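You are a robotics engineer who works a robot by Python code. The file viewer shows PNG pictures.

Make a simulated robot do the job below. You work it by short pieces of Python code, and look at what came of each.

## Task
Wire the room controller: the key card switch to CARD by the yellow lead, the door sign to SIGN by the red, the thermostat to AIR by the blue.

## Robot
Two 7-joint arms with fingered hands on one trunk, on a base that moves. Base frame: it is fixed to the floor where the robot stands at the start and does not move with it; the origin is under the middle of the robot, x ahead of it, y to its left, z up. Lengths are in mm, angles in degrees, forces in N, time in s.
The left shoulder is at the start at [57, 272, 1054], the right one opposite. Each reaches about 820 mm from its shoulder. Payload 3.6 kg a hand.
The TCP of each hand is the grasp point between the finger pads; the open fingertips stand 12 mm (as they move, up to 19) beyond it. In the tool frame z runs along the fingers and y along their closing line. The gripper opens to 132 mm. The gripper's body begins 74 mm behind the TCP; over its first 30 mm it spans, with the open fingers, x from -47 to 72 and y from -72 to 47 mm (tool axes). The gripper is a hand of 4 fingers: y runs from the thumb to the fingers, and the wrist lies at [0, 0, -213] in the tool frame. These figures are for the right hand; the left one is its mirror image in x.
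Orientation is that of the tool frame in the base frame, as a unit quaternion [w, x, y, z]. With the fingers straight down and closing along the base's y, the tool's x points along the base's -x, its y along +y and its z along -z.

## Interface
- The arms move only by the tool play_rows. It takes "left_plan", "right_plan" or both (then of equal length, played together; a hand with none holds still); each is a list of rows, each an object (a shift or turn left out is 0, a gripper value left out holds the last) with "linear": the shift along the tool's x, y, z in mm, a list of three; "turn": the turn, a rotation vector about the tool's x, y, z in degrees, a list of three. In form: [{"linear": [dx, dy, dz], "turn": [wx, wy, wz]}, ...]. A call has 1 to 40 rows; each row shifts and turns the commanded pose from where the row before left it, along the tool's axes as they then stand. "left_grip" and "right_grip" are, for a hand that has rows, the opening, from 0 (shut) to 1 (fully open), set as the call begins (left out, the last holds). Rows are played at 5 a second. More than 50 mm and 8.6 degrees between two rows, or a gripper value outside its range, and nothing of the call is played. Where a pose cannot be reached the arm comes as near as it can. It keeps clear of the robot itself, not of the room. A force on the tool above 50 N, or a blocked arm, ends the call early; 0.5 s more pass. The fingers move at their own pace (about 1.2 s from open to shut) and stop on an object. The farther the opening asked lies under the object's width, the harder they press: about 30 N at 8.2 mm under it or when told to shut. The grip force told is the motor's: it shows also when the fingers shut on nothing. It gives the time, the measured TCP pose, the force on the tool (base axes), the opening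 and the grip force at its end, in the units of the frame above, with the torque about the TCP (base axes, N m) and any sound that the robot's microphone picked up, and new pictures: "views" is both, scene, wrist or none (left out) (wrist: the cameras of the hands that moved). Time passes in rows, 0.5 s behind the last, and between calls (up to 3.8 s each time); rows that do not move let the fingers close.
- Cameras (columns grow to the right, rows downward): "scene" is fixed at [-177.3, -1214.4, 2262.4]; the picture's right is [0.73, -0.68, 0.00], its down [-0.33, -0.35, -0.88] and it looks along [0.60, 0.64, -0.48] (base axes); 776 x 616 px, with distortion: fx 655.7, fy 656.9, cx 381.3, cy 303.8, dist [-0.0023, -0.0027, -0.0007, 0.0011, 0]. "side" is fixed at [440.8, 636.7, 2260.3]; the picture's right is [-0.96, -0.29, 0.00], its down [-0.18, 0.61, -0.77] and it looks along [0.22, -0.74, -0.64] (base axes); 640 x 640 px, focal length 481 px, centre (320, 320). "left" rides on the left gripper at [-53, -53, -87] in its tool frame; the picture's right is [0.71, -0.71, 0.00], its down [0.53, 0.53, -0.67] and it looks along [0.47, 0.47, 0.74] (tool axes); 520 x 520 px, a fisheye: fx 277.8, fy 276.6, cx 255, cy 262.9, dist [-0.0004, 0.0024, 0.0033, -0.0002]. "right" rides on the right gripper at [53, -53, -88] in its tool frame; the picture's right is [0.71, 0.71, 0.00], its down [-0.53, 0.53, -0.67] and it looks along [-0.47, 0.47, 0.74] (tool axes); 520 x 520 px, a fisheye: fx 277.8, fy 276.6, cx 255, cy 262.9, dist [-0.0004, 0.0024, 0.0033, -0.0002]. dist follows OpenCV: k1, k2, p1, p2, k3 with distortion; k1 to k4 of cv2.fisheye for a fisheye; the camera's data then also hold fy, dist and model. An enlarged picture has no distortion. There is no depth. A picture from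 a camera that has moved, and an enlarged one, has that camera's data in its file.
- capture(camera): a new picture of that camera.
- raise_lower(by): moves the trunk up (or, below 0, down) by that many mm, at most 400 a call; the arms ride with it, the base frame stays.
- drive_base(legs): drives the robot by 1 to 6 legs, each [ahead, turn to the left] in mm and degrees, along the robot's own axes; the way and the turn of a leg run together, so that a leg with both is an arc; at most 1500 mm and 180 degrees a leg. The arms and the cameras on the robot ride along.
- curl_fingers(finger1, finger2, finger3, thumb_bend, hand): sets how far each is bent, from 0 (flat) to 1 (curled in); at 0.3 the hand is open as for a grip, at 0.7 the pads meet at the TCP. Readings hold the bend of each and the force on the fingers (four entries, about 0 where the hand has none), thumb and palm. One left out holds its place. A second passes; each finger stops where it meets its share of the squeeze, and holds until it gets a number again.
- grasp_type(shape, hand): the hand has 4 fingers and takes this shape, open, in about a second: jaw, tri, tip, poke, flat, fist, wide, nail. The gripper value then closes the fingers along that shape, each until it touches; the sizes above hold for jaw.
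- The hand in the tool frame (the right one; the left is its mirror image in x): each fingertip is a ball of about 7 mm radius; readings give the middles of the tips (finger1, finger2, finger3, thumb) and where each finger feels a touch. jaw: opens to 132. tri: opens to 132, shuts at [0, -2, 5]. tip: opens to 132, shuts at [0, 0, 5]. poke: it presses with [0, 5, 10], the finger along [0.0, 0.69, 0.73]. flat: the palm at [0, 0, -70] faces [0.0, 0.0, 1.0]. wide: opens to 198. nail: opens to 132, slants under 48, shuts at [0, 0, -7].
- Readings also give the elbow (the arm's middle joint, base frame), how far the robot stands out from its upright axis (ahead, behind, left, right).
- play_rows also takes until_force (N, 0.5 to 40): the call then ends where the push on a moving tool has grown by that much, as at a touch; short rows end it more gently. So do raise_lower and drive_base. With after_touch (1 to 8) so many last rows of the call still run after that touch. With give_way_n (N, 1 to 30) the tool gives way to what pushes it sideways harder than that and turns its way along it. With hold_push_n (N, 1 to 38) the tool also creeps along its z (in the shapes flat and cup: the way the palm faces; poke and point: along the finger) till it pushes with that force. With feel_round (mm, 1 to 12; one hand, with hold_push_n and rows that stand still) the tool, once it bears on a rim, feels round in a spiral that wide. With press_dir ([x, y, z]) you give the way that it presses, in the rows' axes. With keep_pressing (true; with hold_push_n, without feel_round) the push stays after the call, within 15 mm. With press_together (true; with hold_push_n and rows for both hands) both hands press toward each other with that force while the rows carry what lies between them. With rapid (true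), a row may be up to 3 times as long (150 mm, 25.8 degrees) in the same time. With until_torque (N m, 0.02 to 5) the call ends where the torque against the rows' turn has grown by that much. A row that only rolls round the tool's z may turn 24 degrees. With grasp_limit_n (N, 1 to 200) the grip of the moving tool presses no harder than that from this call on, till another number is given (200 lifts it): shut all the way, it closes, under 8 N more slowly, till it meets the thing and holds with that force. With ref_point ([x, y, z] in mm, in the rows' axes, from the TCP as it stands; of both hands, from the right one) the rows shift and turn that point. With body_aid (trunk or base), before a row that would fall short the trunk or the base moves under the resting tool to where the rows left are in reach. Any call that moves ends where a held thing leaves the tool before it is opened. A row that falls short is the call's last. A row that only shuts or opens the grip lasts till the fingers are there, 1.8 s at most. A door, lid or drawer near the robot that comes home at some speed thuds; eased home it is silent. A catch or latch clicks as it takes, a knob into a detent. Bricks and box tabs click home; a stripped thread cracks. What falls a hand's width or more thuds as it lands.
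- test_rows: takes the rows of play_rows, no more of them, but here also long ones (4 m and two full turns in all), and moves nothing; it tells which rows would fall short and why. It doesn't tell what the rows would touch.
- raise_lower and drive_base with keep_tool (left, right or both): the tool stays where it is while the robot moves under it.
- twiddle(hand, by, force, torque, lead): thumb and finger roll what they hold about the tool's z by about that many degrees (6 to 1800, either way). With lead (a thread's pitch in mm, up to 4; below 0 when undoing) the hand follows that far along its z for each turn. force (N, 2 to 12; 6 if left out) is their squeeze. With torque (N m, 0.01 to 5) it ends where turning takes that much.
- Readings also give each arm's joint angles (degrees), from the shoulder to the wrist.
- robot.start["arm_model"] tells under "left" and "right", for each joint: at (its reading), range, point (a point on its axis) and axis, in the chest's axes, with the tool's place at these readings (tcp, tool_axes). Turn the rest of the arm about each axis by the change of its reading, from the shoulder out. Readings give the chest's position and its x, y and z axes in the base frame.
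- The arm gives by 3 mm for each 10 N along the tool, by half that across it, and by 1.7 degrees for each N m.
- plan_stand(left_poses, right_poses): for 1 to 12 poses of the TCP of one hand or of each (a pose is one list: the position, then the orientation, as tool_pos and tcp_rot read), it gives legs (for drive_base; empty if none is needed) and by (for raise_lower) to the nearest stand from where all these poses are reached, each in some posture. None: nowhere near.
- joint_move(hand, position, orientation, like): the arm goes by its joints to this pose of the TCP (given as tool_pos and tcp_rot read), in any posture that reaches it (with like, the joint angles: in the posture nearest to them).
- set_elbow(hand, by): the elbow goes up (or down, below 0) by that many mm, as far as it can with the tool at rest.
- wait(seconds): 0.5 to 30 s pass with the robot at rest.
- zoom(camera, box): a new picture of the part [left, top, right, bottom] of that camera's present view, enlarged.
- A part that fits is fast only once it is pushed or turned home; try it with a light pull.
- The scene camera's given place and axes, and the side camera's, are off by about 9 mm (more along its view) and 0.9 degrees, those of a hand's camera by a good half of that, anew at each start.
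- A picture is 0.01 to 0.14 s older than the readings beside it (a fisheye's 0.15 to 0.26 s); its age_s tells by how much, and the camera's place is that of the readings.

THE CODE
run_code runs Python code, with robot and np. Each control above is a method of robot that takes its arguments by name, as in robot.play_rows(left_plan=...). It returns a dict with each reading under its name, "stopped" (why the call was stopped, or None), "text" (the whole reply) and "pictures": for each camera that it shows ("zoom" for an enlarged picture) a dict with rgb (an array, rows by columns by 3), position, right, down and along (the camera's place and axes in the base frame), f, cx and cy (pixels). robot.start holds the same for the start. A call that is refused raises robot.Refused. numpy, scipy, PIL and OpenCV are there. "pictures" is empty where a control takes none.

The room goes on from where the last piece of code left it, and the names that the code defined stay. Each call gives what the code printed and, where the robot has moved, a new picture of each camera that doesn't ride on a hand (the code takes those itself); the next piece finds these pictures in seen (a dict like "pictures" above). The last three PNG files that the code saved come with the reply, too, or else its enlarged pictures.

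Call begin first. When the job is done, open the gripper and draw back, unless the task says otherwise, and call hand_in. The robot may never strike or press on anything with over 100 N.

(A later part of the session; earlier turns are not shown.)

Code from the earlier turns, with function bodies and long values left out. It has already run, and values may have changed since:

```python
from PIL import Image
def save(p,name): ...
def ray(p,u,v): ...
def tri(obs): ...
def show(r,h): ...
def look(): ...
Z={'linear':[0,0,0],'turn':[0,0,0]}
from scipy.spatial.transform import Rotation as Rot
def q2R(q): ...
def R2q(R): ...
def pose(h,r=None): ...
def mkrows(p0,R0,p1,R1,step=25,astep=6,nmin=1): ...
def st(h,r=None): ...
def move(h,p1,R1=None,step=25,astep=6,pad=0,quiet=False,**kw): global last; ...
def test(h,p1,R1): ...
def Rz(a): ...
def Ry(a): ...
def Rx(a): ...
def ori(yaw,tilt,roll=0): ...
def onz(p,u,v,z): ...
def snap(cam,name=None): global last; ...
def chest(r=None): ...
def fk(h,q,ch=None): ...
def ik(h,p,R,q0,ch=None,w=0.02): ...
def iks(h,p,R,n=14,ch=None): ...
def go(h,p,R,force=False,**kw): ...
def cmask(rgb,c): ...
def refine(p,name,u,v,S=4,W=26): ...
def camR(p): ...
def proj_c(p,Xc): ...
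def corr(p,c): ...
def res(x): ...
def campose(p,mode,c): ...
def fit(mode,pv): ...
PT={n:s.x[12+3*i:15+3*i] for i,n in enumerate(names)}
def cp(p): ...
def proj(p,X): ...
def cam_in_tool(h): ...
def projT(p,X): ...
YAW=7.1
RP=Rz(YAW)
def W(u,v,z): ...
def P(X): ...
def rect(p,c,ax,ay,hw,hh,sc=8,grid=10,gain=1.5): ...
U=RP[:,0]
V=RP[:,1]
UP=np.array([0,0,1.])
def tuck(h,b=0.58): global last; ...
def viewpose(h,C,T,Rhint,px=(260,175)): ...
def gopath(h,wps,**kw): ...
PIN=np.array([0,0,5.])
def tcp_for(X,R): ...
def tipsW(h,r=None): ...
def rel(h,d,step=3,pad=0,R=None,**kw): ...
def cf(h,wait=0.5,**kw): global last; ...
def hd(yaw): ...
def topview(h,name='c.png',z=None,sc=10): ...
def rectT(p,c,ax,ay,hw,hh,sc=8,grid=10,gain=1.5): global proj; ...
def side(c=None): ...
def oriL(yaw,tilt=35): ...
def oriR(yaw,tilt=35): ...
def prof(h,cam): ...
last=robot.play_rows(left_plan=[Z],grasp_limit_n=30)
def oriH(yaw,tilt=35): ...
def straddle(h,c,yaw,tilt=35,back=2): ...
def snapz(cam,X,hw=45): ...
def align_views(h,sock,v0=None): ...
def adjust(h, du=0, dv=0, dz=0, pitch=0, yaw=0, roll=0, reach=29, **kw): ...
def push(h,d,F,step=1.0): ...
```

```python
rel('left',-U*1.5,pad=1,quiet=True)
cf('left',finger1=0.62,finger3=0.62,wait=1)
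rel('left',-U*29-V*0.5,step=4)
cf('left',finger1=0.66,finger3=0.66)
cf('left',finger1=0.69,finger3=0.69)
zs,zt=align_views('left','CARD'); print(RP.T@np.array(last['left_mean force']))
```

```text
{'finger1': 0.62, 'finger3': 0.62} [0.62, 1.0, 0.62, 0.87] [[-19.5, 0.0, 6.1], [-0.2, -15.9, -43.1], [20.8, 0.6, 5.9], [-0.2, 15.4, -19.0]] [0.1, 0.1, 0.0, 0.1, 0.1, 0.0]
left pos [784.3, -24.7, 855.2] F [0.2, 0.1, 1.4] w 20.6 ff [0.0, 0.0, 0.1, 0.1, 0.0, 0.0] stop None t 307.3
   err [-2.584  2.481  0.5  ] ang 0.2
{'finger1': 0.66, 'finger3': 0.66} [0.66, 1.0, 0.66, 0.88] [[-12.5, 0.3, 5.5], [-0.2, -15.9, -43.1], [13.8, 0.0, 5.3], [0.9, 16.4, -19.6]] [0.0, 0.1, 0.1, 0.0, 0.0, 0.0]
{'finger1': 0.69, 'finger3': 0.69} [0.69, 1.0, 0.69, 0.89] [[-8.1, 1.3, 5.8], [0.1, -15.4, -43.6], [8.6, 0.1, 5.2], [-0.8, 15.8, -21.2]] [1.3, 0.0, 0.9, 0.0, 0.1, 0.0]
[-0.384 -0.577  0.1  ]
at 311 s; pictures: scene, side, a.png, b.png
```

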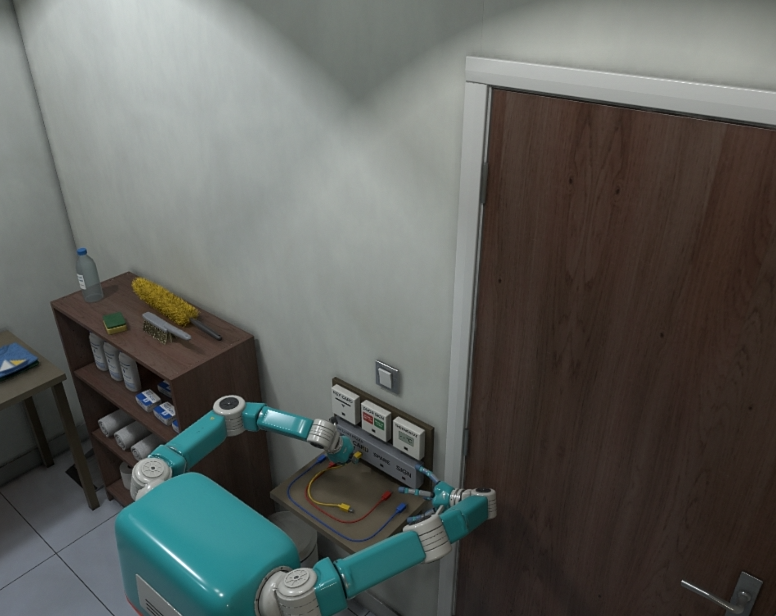

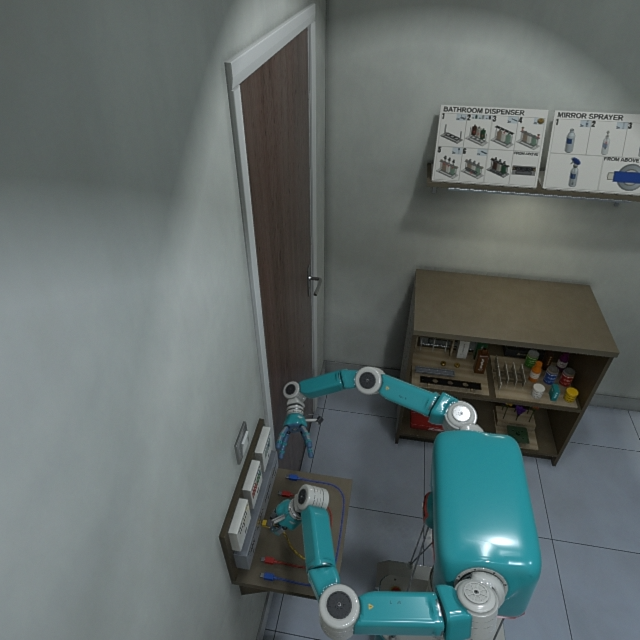

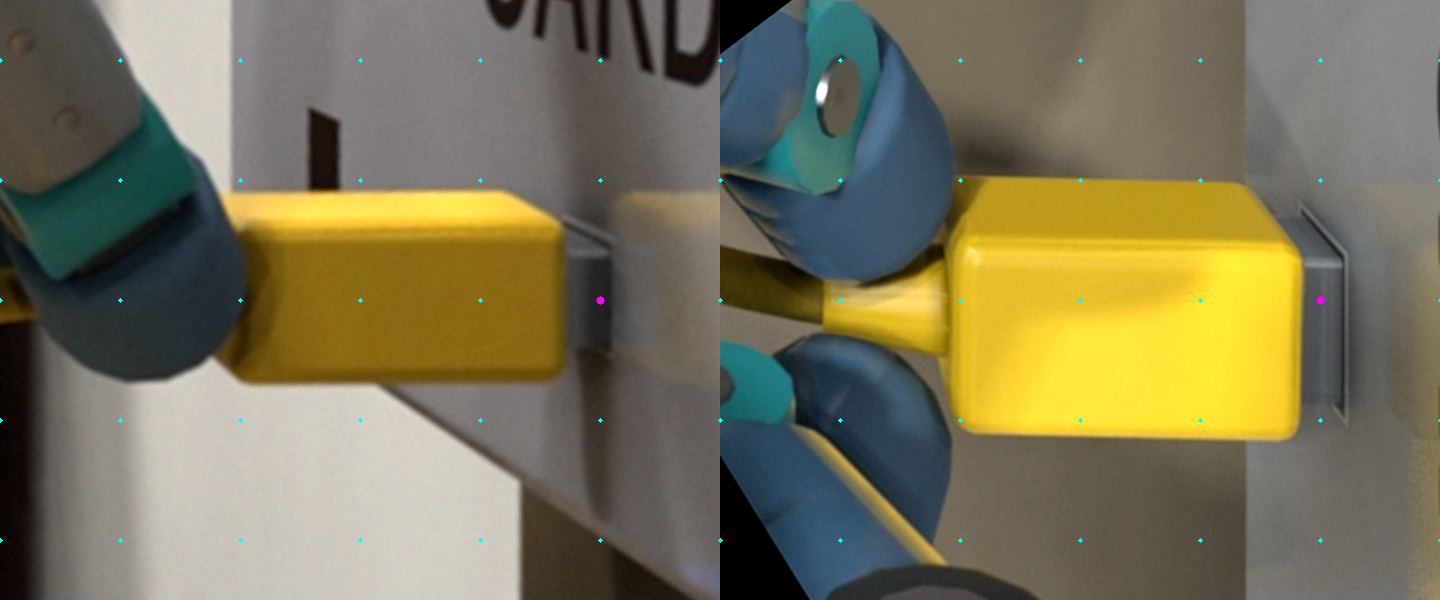

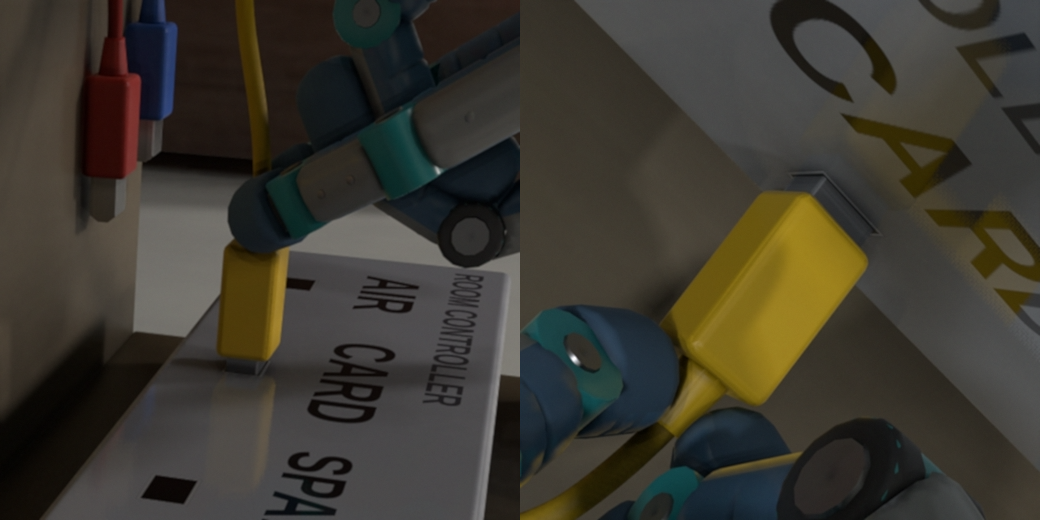

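```python
adjust('left',dv=-0.7,dz=-0.5,quiet=True)
cf('left',finger1=0.71,finger3=0.71)
push('left',13,15,step=0.7)
zs,zt=align_views('left','CARD'); print(RP.T@np.array(last['left_mean force']))
```

```text
{'finger1': 0.71, 'finger3': 0.71} [0.74, 1.0, 0.67, 0.9] [[-0.7, 0.3, 1.4], [0.1, -15.4, -43.6], [11.7, -0.3, 5.1], [0.1, 16.1, -21.0]] [2.7, 0.0, 0.7, 0.0, 0.0, 0.1]
moved [ 0.548 -5.308  3.7  ] F [-4.255  0.631  2.9  ] pin [-39.679  -3.464 853.007] ff [5.0, 0.1, 5.2, 0.0, 0.1, 0.0] [-4.7, 0.5, 4.6] [4.1, 0.3, 5.0]
   stopped in row 15 (left hand): the force on the tool changed by as much as was asked; the commanded pose now lies on the row's line, as far along as the tool got []
[-3.304  0.17   3.02 ]
at 319 s; pictures: scene, side, a.png, b.png
```

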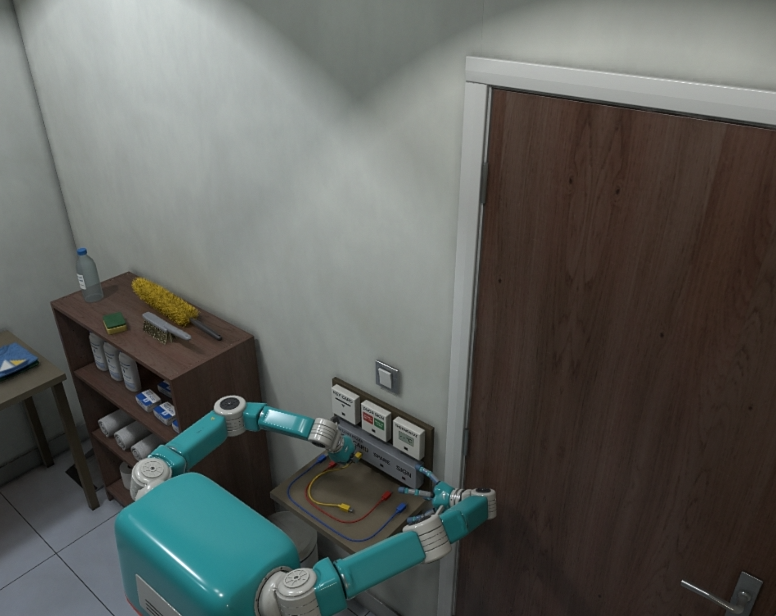

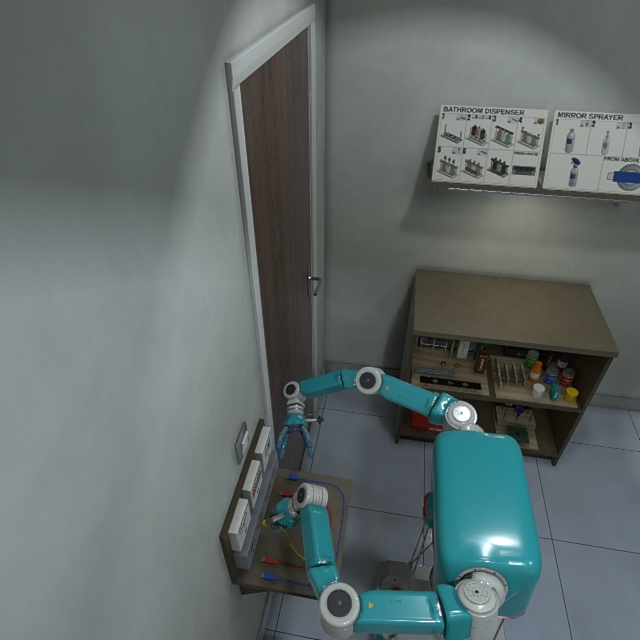

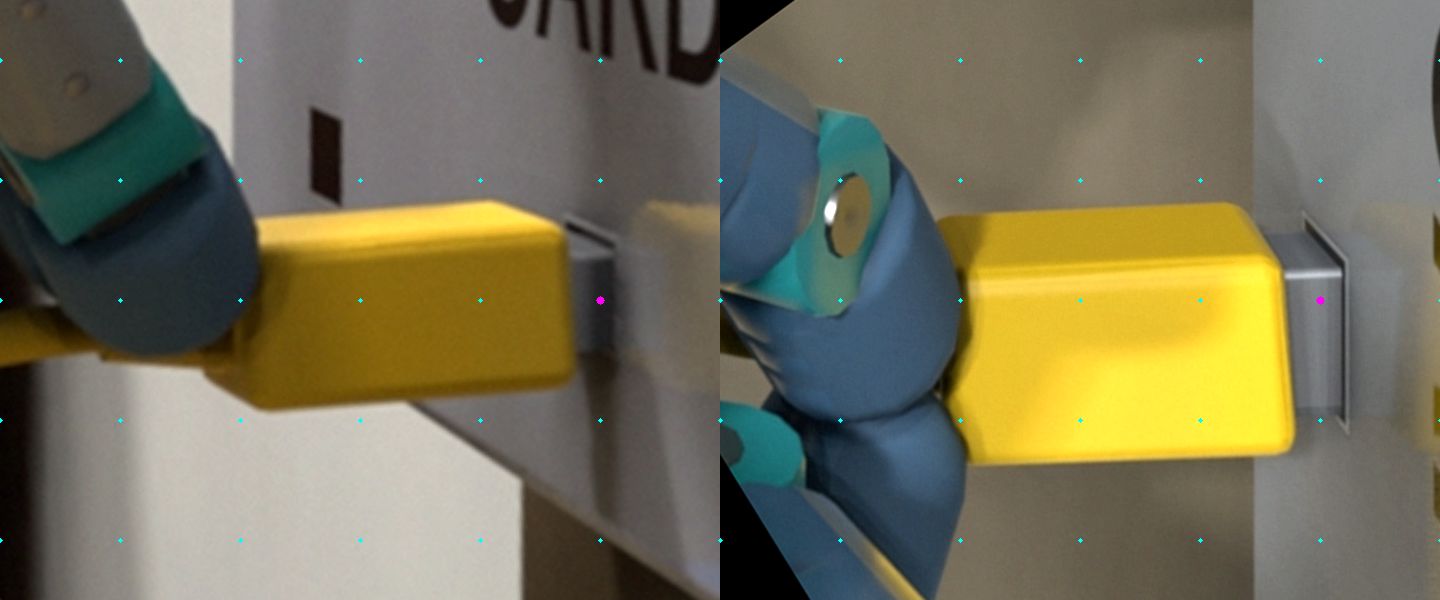

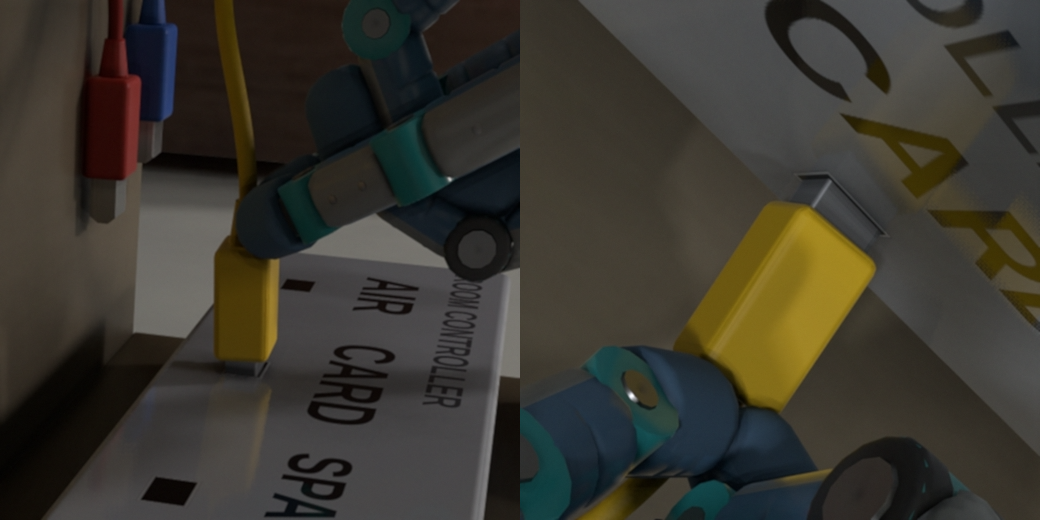

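```python
rel('left',-U*3,step=1.5,quiet=True)
cf('left',finger1=0.64,finger3=0.64,wait=1)
R2=oriH(YAW,35)
move('left',tcp_for(W(-42,0,846),R2),R2,step=2,pad=1)
zs,zt=align_views('left','CARD'); print(RP.T@np.array(last['left_mean force']))
```

```text
{'finger1': 0.64, 'finger3': 0.64} [0.64, 1.0, 0.64, 0.89] [[-17.2, 0.4, 5.1], [-0.1, -15.8, -44.4], [17.0, 0.2, 6.0], [-0.1, 16.3, -20.9]] [0.0, 0.0, 0.0, 0.0, 0.0, 0.0]
left pos [784.7, -27.5, 850.9] F [-0.1, 0.4, -0.6] w 19.4 ff [0.0, 0.0, 0.1, 0.2, 0.0, 0.1] stop None t 322.7
   err [-0.528 -0.114  0.804] ang 0.5
[-0.091  0.001 -0.03 ]
at 324 s; pictures: scene, side, a.png, b.png
```

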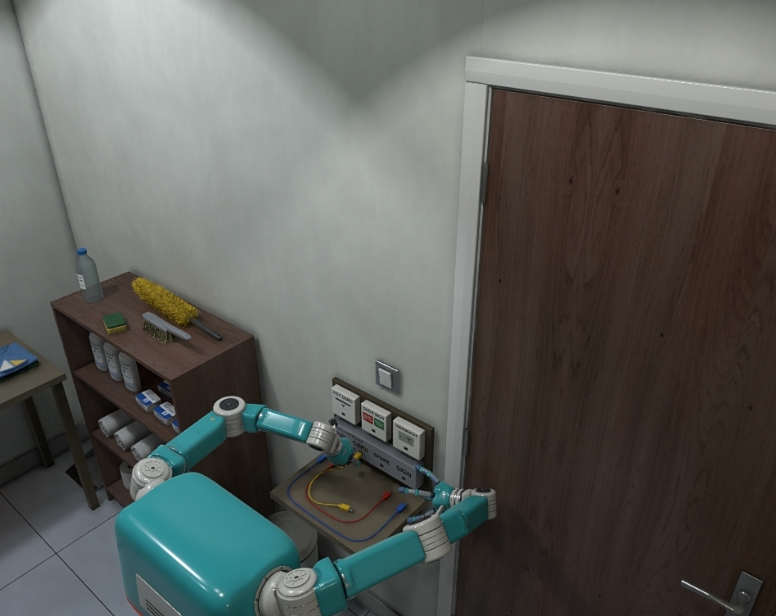

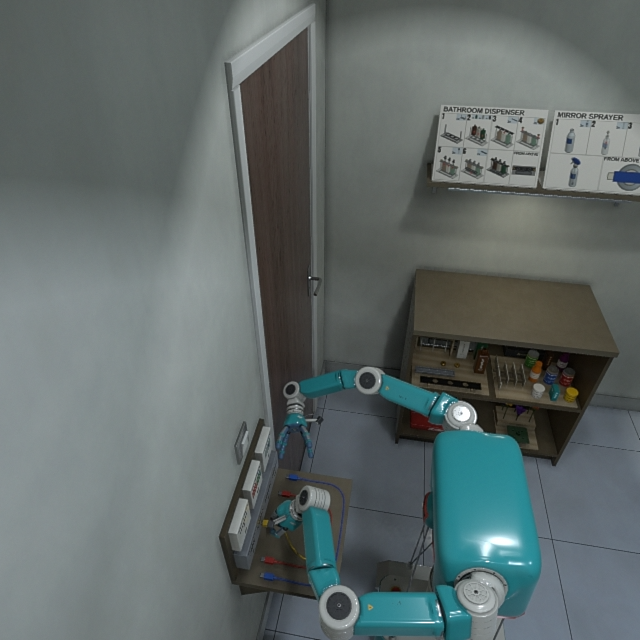

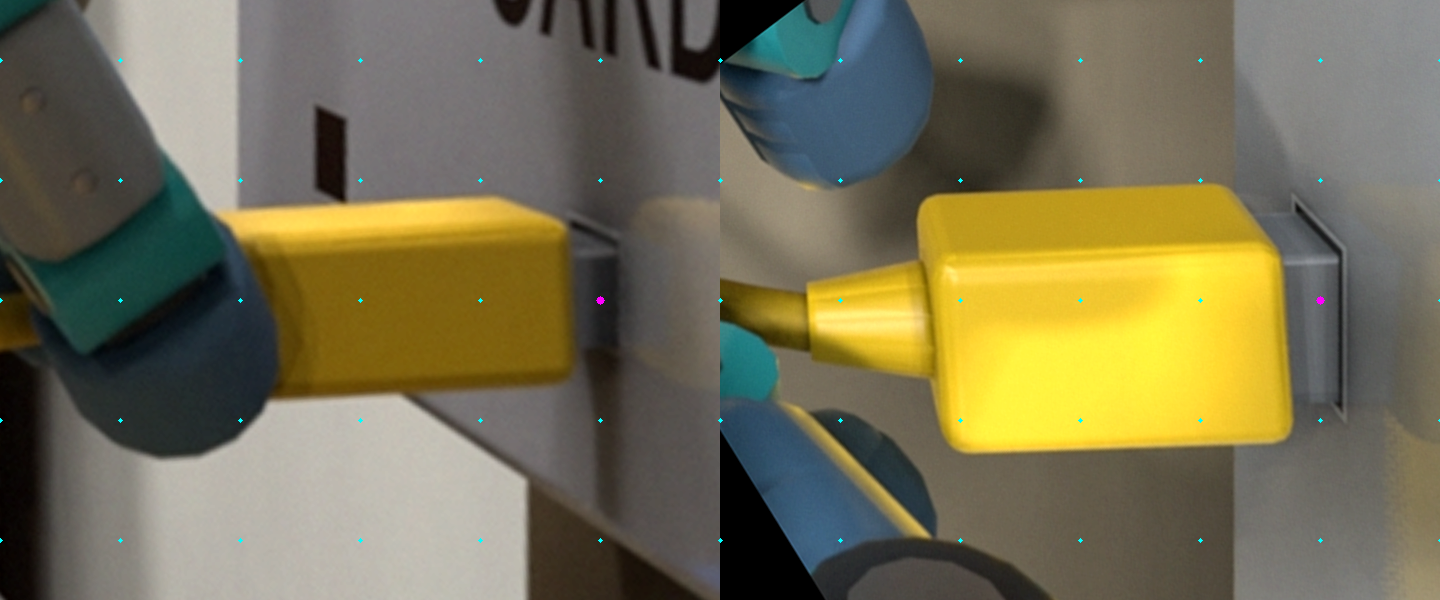

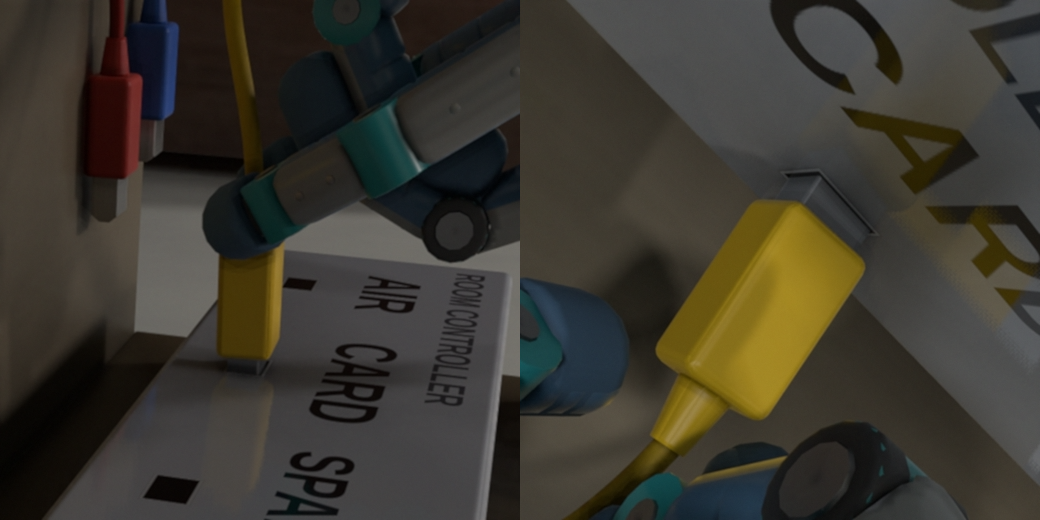

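```python
adjust('left',dv=-0.5,dz=0.5,quiet=True)
cf('left',finger1=0.685,finger3=0.685)
def gapview(h,sock):
    o='right' if h=='left' else 'left'; S=PT[sock]
    zs=snapz(o,S-U*22,45); return rect(zs,S,U,-UP,50,15,10,gain=1.8)[:,:600]
ims=[]
for k in range(9):
    rel('left',U*(2 if k<2 else 1.5),step=0.75,pad=2,quiet=True)
    F=RP.T@np.array(last['left_mean force']); print(k,F,P(pose('left')[0]+pose('left')[1]@PIN),last['left_fingertips'][0],last['left_fingertips'][2],last['left_finger forces'],[l for l in last['text'].split('\n') if 'sound' in l or 'heard' in l or 'click' in l])
    ims.append(gapview('left','CARD'))
    if F[0]<-20 or abs(F[2])>7: break
while len(ims)%3: ims.append(ims[0]*0)
Image.fromarray(np.vstack([np.hstack(ims[i:i+3]) for i in range(0,len(ims),3)])).save('c.png')
```

```text
{'finger1': 0.685, 'finger3': 0.685} [0.68, 1.0, 0.68, 0.87] [[-10.0, -0.8, 5.1], [-0.1, -15.8, -44.4], [10.3, 0.4, 5.3], [0.7, 17.0, -20.0]] [0.1, 0.0, 0.1, 0.1, 0.1, 0.1]
0 [-0.314  0.069  0.02 ] [-41.554  -1.796 847.098] [-10.0, -0.8, 5.1] [10.3, 0.4, 5.3] [0.1, 0.0, 0.3, 0.1, 0.0, 0.1] []
1 [-2.683  0.062 -0.33 ] [-39.048   0.612 845.89 ] [-10.0, -0.8, 5.1] [10.3, 0.4, 5.3] [1.3, 0.0, 1.1, 0.0, 0.0, 0.1] []
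2 [-5.237  0.269  0.38 ] [-38.54    0.649 845.89 ] [-10.1, 0.1, 5.8] [9.9, -0.2, 6.2] [4.0, 0.0, 2.0, 0.1, 0.0, 0.0] []
3 [-7.93   0.736  0.13 ] [-37.325  -1.619 846.78 ] [-12.1, 0.1, 4.3] [9.1, 0.5, 4.1] [2.9, 0.0, 2.9, 0.0, 0.1, 0.0] []
4 [-8.934  1.657 -0.14 ] [-36.941  -0.138 846.98 ] [-8.8, 0.3, 6.4] [12.4, 0.3, 5.9] [8.2, 0.1, 2.1, 0.1, 0.0, 0.0] []
5 [-12.179   2.384   0.38 ] [-36.76   -0.277 847.277] [-8.8, 0.3, 6.4] [12.4, 0.3, 5.9] [9.5, 0.0, 3.4, 0.0, 0.0, 0.1] []
6 [-10.348  -0.797   0.24 ] [-33.752  -3.703 845.88 ] [-14.3, -0.8, 5.6] [8.4, -0.9, 3.8] [2.5, 0.0, 9.1, 0.0, 0.1, 0.0] []
7 [-5.37   3.168  0.07 ] [-30.412   0.449 846.884] [-9.5, -0.7, 6.0] [14.7, 0.0, 8.1] [7.3, 0.0, 3.6, 0.0, 0.1, 0.0] []
8 [-5.932  3.429  0.   ] [-29.184   0.598 845.984] [-9.5, -0.7, 6.0] [14.7, 0.0, 8.1] [7.9, 0.0, 3.8, 0.0, 0.1, 0.0] []
at 340 s; pictures: scene, side, c.png
```

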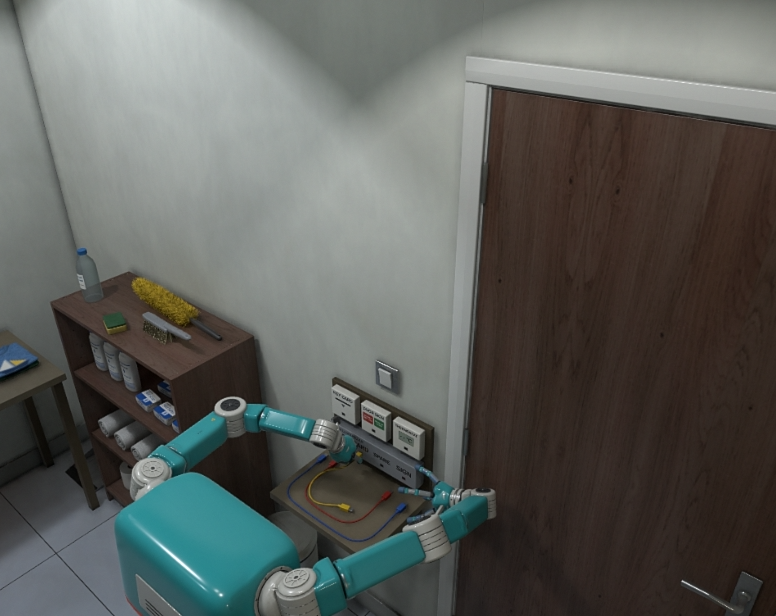

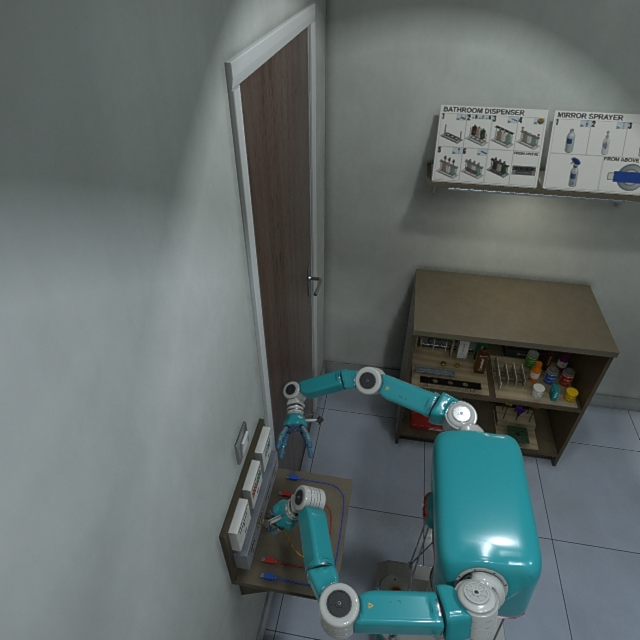

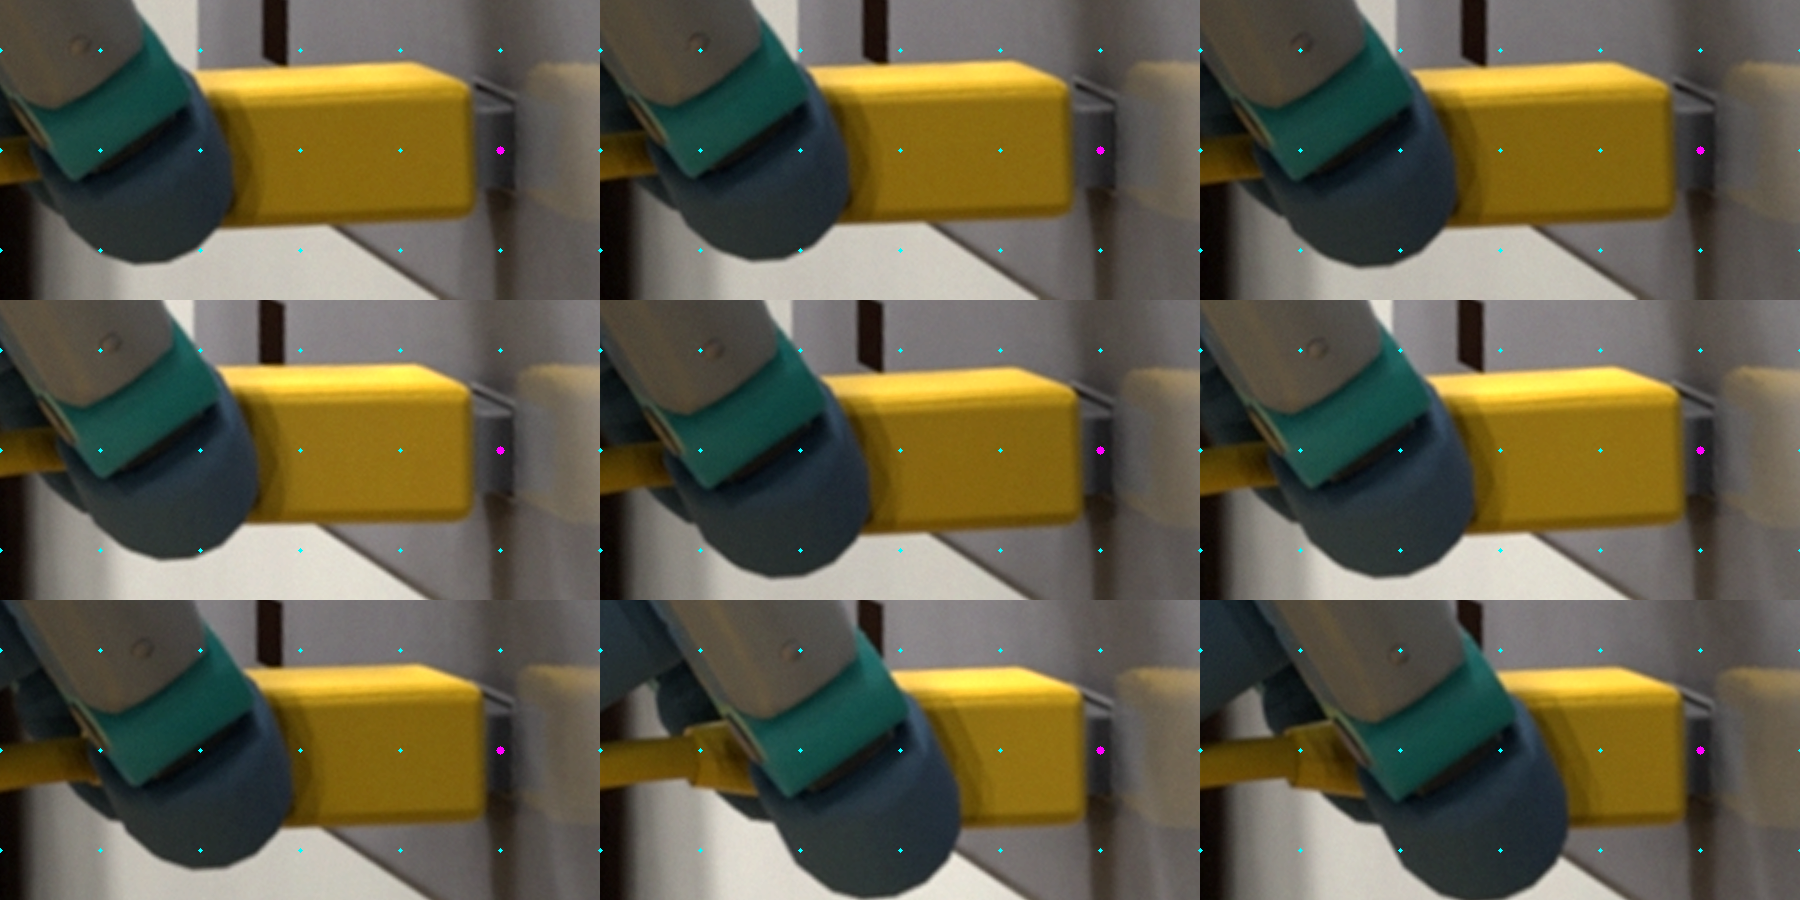

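```python
rel('left',-U*1.5,pad=1,quiet=True)
cf('left',finger1=0.63,finger3=0.63,wait=1)
rel('left',-U*15+UP*1.0,step=3,pad=1)
last=robot.play_rows(left_plan=[Z],grasp_limit_n=60)
cf('left',finger1=0.68,finger3=0.68)
cf('left',finger1=0.705,finger3=0.705,wait=1)
zs,zt=align_views('left','CARD'); print(RP.T@np.array(last['left_mean force']))
```

```text
{'finger1': 0.63, 'finger3': 0.63} [0.63, 1.0, 0.63, 0.89] [[-18.4, 0.0, 6.0], [-0.1, -15.8, -44.4], [19.2, 0.3, 4.7], [-0.7, 16.5, -19.8]] [0.0, 0.0, 0.1, 0.0, 0.1, 0.1]
left pos [783.1, -28.6, 852.6] F [0.5, 0.0, 0.2] w 21.0 ff [0.0, 0.0, 0.0, 0.0, 0.0, 0.1] stop None t 343.7
   err [0.785 1.154 0.6  ] ang 0.0
{'finger1': 0.68, 'finger3': 0.68} [0.68, 1.0, 0.68, 0.88] [[-11.0, -0.1, 6.1], [0.1, -15.6, -44.8], [10.1, 0.5, 6.5], [0.3, 15.7, -20.7]] [0.1, 0.0, 0.1, 0.0, 0.1, 0.0]
{'finger1': 0.705, 'finger3': 0.705} [0.7, 1.0, 0.69, 0.89] [[-7.4, 0.3, 4.9], [0.3, -16.9, -43.9], [7.7, -0.2, 4.7], [0.4, 16.2, -20.8]] [2.4, 0.0, 2.4, 0.0, 0.0, 0.0]
[0.465 0.174 0.17 ]
at 349 s; pictures: scene, side, a.png, b.png
```

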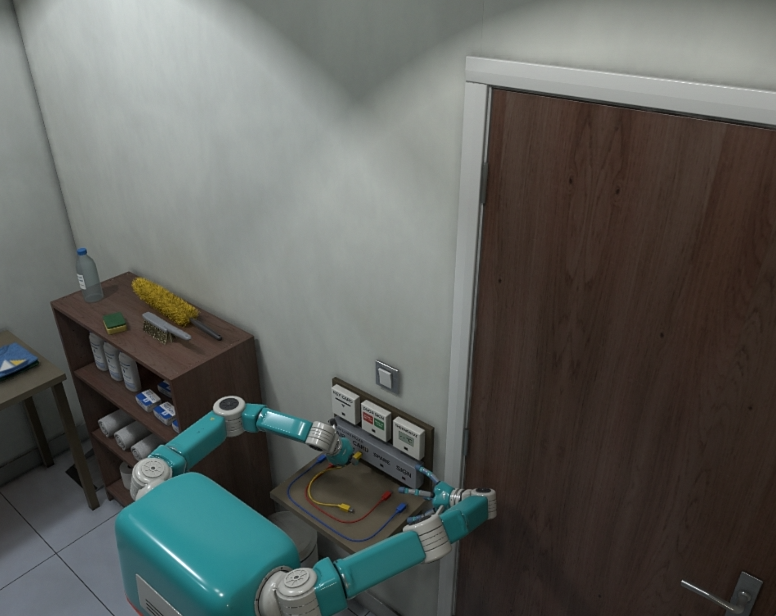

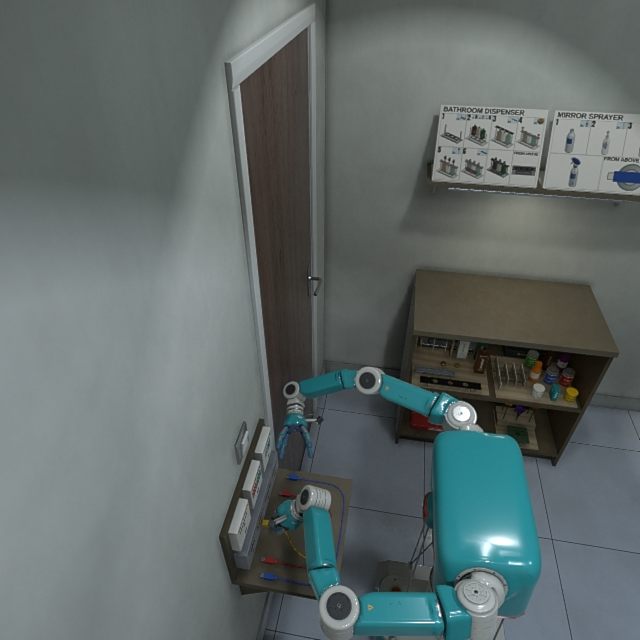

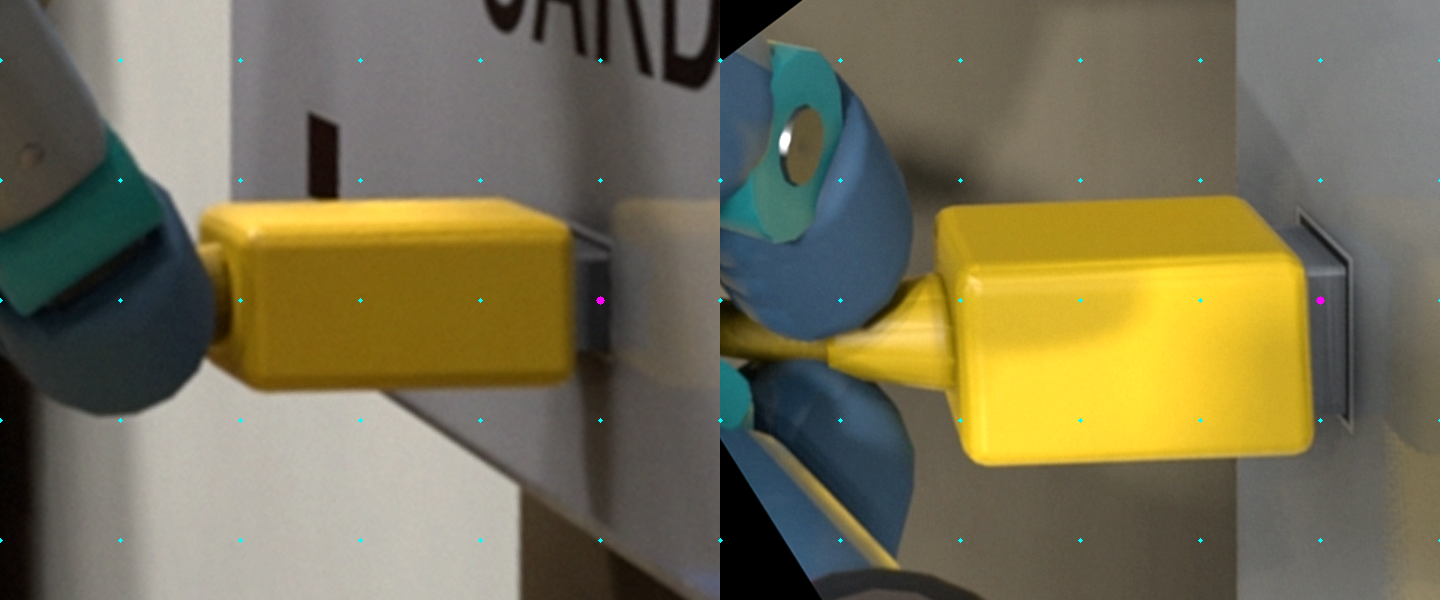

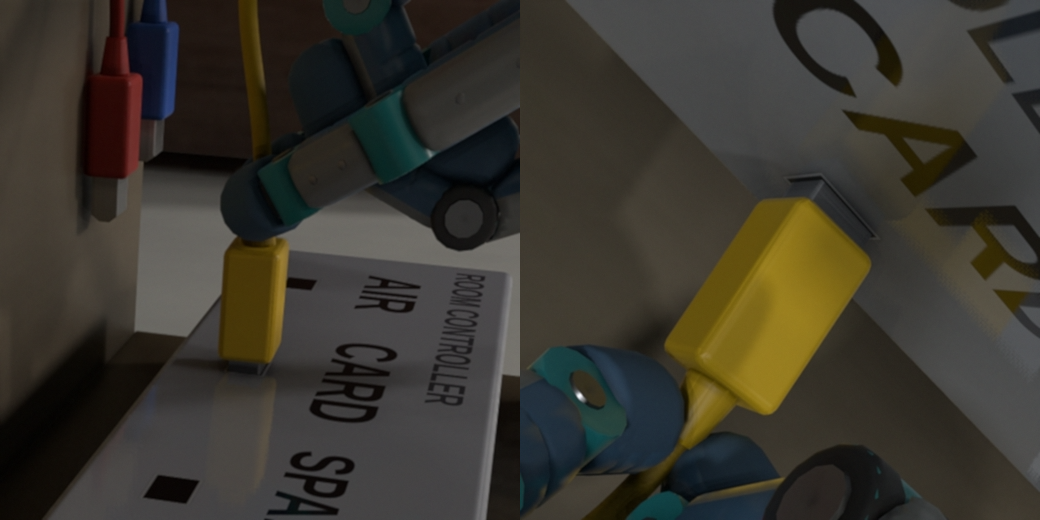

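```python
def snd(): return [l for l in last['text'].split('\n') if 'sound' in l or 'heard' in l or 'click' in l]
def grid(ims,name='c.png',n=3):
    ims=list(ims)
    while len(ims)%n: ims.append(ims[0]*0)
    Image.fromarray(np.vstack([np.hstack(ims[i:i+n]) for i in range(0,len(ims),n)])).save(name)
def steps(h,sock,ds,Fmax=24,view=True):
    ims=[]
    for k,d in enumerate(ds):
        rel(h,U*d,step=0.75,pad=2,quiet=True); s_=snd()
        F=RP.T@np.array(last[h+'_mean force']); t=np.array(last[h+'_fingertips'])
        print(k,F.round(1),P(pose(h)[0]+pose(h)[1]@PIN).round(1),t[0],t[2],last[h+'_finger forces'],s_)
        if view: ims.append(gapview(h,sock))
        if F[0]<-Fmax or abs(F[2])>7 or abs(F[1])>7 or abs(t[0,0]-t[2,0])>21: break
    if view: grid(ims)
adjust('left',dv=0.4,quiet=True)
steps('left','CARD',[4,2,2,2,1.5,1.5,1.5,1.5,1.5])
```

```text
0 [-3.  -0.1  1.1] [-43.6  -1.3 847.1] [-7.4  0.3  4.9] [ 7.7 -0.2  4.7] [3.0, 0.0, 3.5, 0.0, 0.0, 0.1] []
1 [-4.6 -0.9  1.6] [-41.   -2.5 847.6] [-9.3 -0.6  6.8] [ 6.7 -0.2  5.9] [4.2, 0.0, 3.9, 0.1, 0.0, 0.0] []
2 [-6.9  0.5  1.1] [-40.5  -1.1 847.5] [-6.4  0.   5.2] [ 8.6 -0.4  5.4] [6.7, 0.0, 3.5, 0.1, 0.0, 0.0] []
3 [-10.3   1.1   1.8] [-40.3  -1.1 847.5] [-6.4  0.   5.2] [ 8.1 -0.5  5.9] [9.3, 0.1, 4.2, 0.1, 0.0, 0.0] []
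4 [-10.6   0.1   0.6] [-37.5  -1.  847. ] [-8.5 -0.4  5.8] [8.2 0.1 5.3] [9.9, 0.1, 3.3, 0.0, 0.1, 0.0] ['heard: snap']
5 [-10.5   2.5   0.2] [-37.   -1.1 846.4] [-7.1 -0.6  5.8] [ 9.6 -0.9  5.4] [10.8, 0.1, 3.7, 0.1, 0.1, 0.1] []
6 [-11.7   3.    0.5] [-36.9  -1.2 846.4] [-7.1 -0.6  5.8] [ 9.6 -0.9  5.4] [12.8, 0.1, 3.8, 0.0, 0.0, 0.1] []
7 [-16.4   1.6   0.8] [-37.3  -3.1 845.6] [-9.5  0.4  6.9] [5.9 0.2 7.4] [13.7, 0.0, 9.8, 0.0, 0.0, 0.0] []
8 [-19.    1.9   0.8] [-37.2  -2.7 845.6] [-9.5  0.4  6.9] [5.9 0.2 7.4] [16.3, 0.0, 10.2, 0.1, 0.0, 0.1] []
at 364 s; pictures: scene, side, c.png
```

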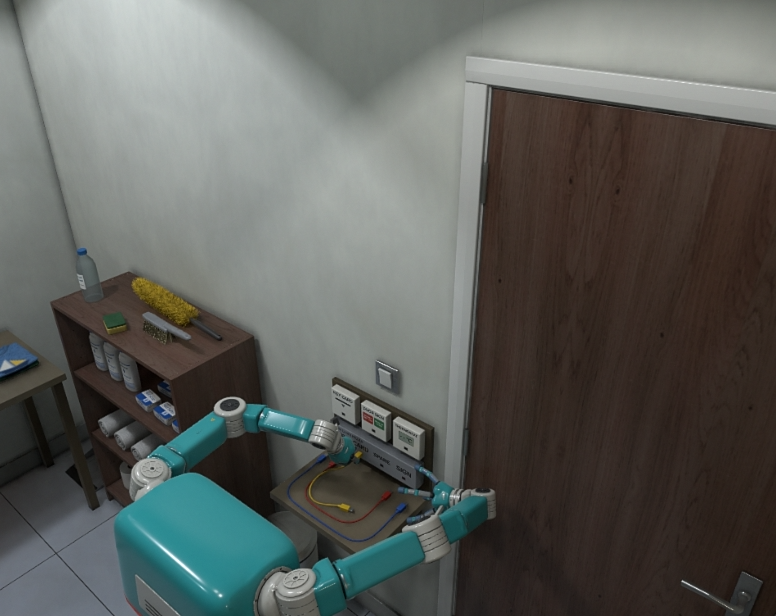

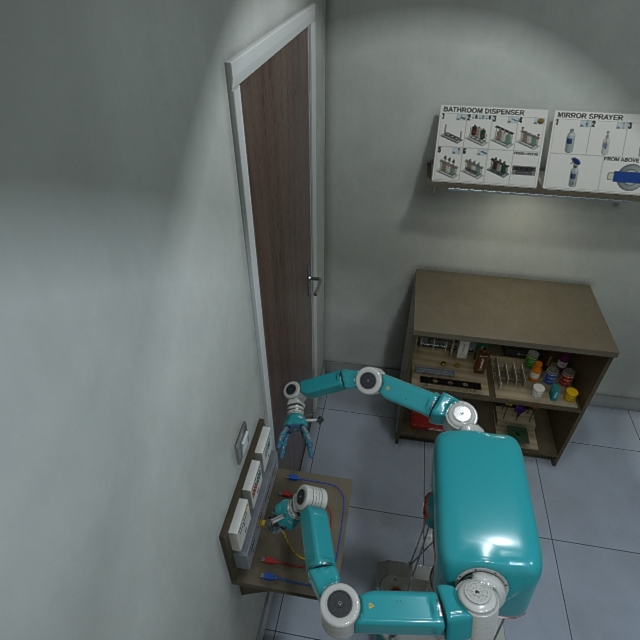

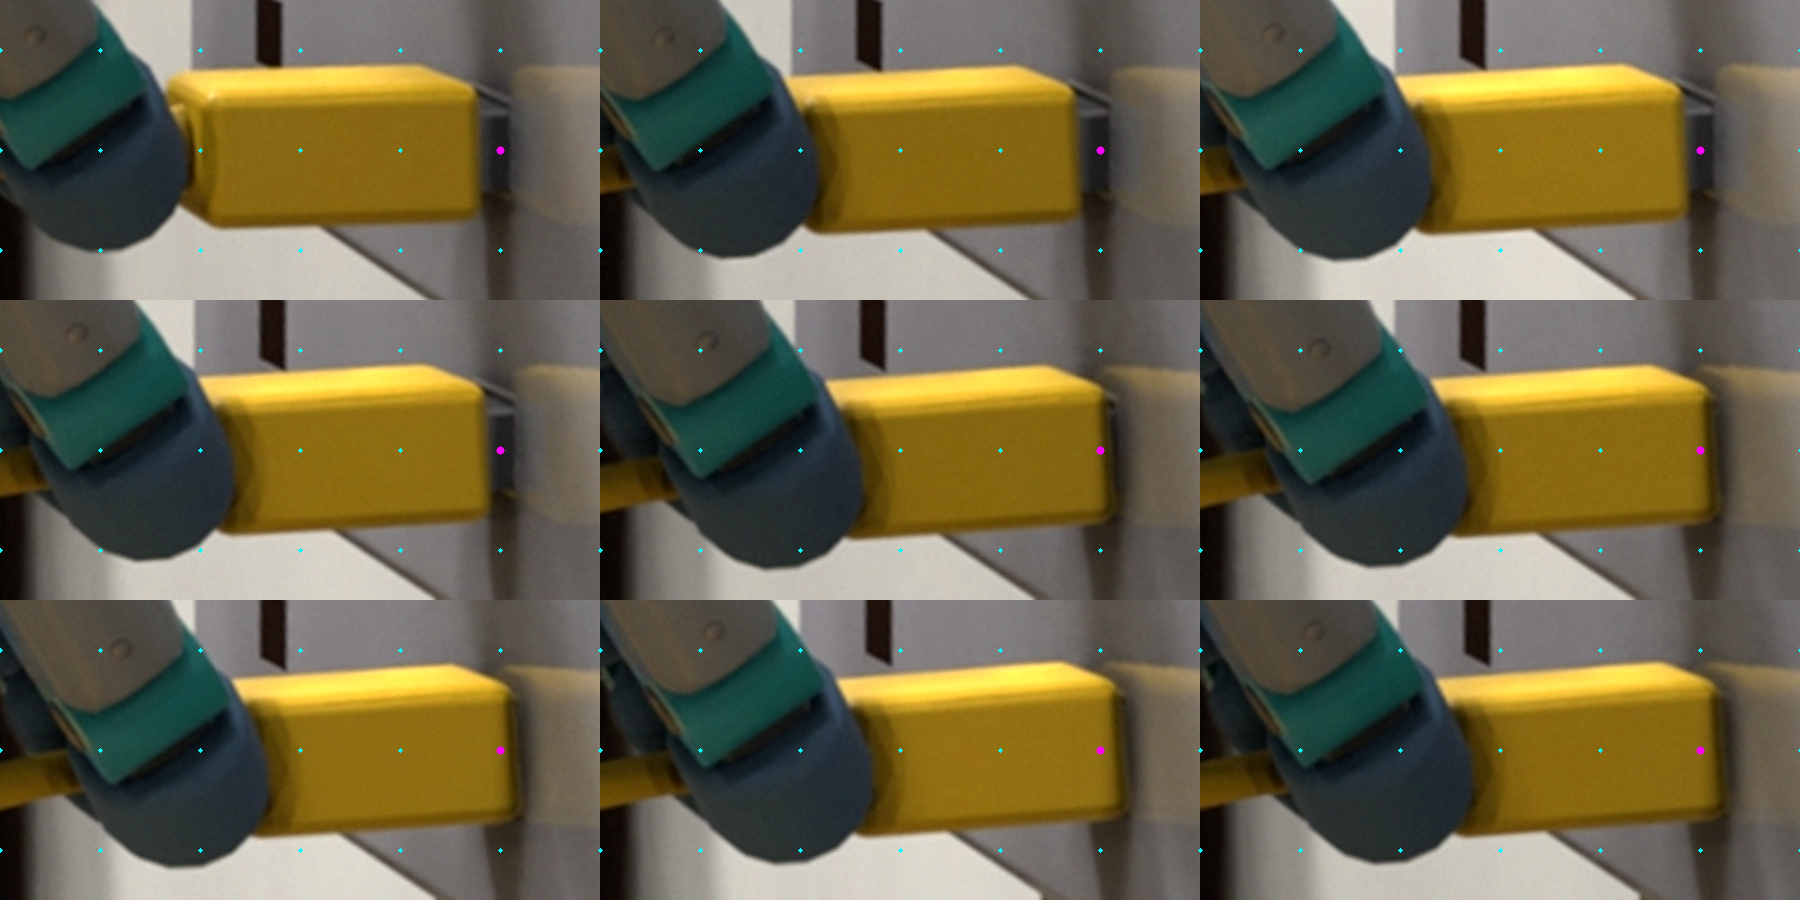

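```python
def unload(h,pull=True):
    for k in range(14):
        F=RP.T@np.array(last[h+'_mean force'])
        if F[0]>(1.8 if pull else -1): break
        rel(h,-U*min(3,max(1,-F[0]*0.3)),step=1,pad=2,quiet=True)
    print('after unload F',RP.T@np.array(last[h+'_mean force']),P(pose(h)[0]+pose(h)[1]@PIN),k,snd())
unload('left')
a=gapview('left','CARD')
cf('left',finger1=0.6,finger3=0.6,wait=1)
rel('left',-U*12+UP*30,step=6)
b=gapview('left','CARD'); grid([a,b],'a.png',2)
R2=oriH(-50)
go('left',tcp_for(W(-170,-60,880),R2),R2,step=15)
p=snap('left','b.png'); Image.fromarray(rect(p,W(-150,-70,793),-V,-U,120,110,4,grid=20)).save('c.png')
```

```text
after unload F [ 3.267 -1.767  0.17 ] [-37.97    0.486 847.381] 5 []
{'finger1': 0.6, 'finger3': 0.6} [0.6, 1.0, 0.6, 0.89] [[-23.2, 0.1, 5.4], [-0.5, -16.4, -45.6], [23.8, -0.1, 4.5], [-0.2, 16.8, -21.0]] [0.0, 0.1, 0.1, 0.0, 0.1, 0.0]
left pos [775.2, -29.5, 882.0] F [0.7, 0.2, 0.1] w 23.7 ff [0.0, 0.1, 0.1, 0.0, 0.0, 0.1] stop None t 374.1
   err [-1.292 -0.617  0.   ] ang 0.0
left pos [668.0, -99.5, 883.0] F [0.1, 0.2, 0.3] w 23.9 ff [0.0, 0.1, 0.0, 0.0, 0.0, 0.0] stop None t 377.2
   err [ 1.372  0.696 -1.096] ang 0.2
at 378 s; pictures: scene, side, a.png, b.png, c.png
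```

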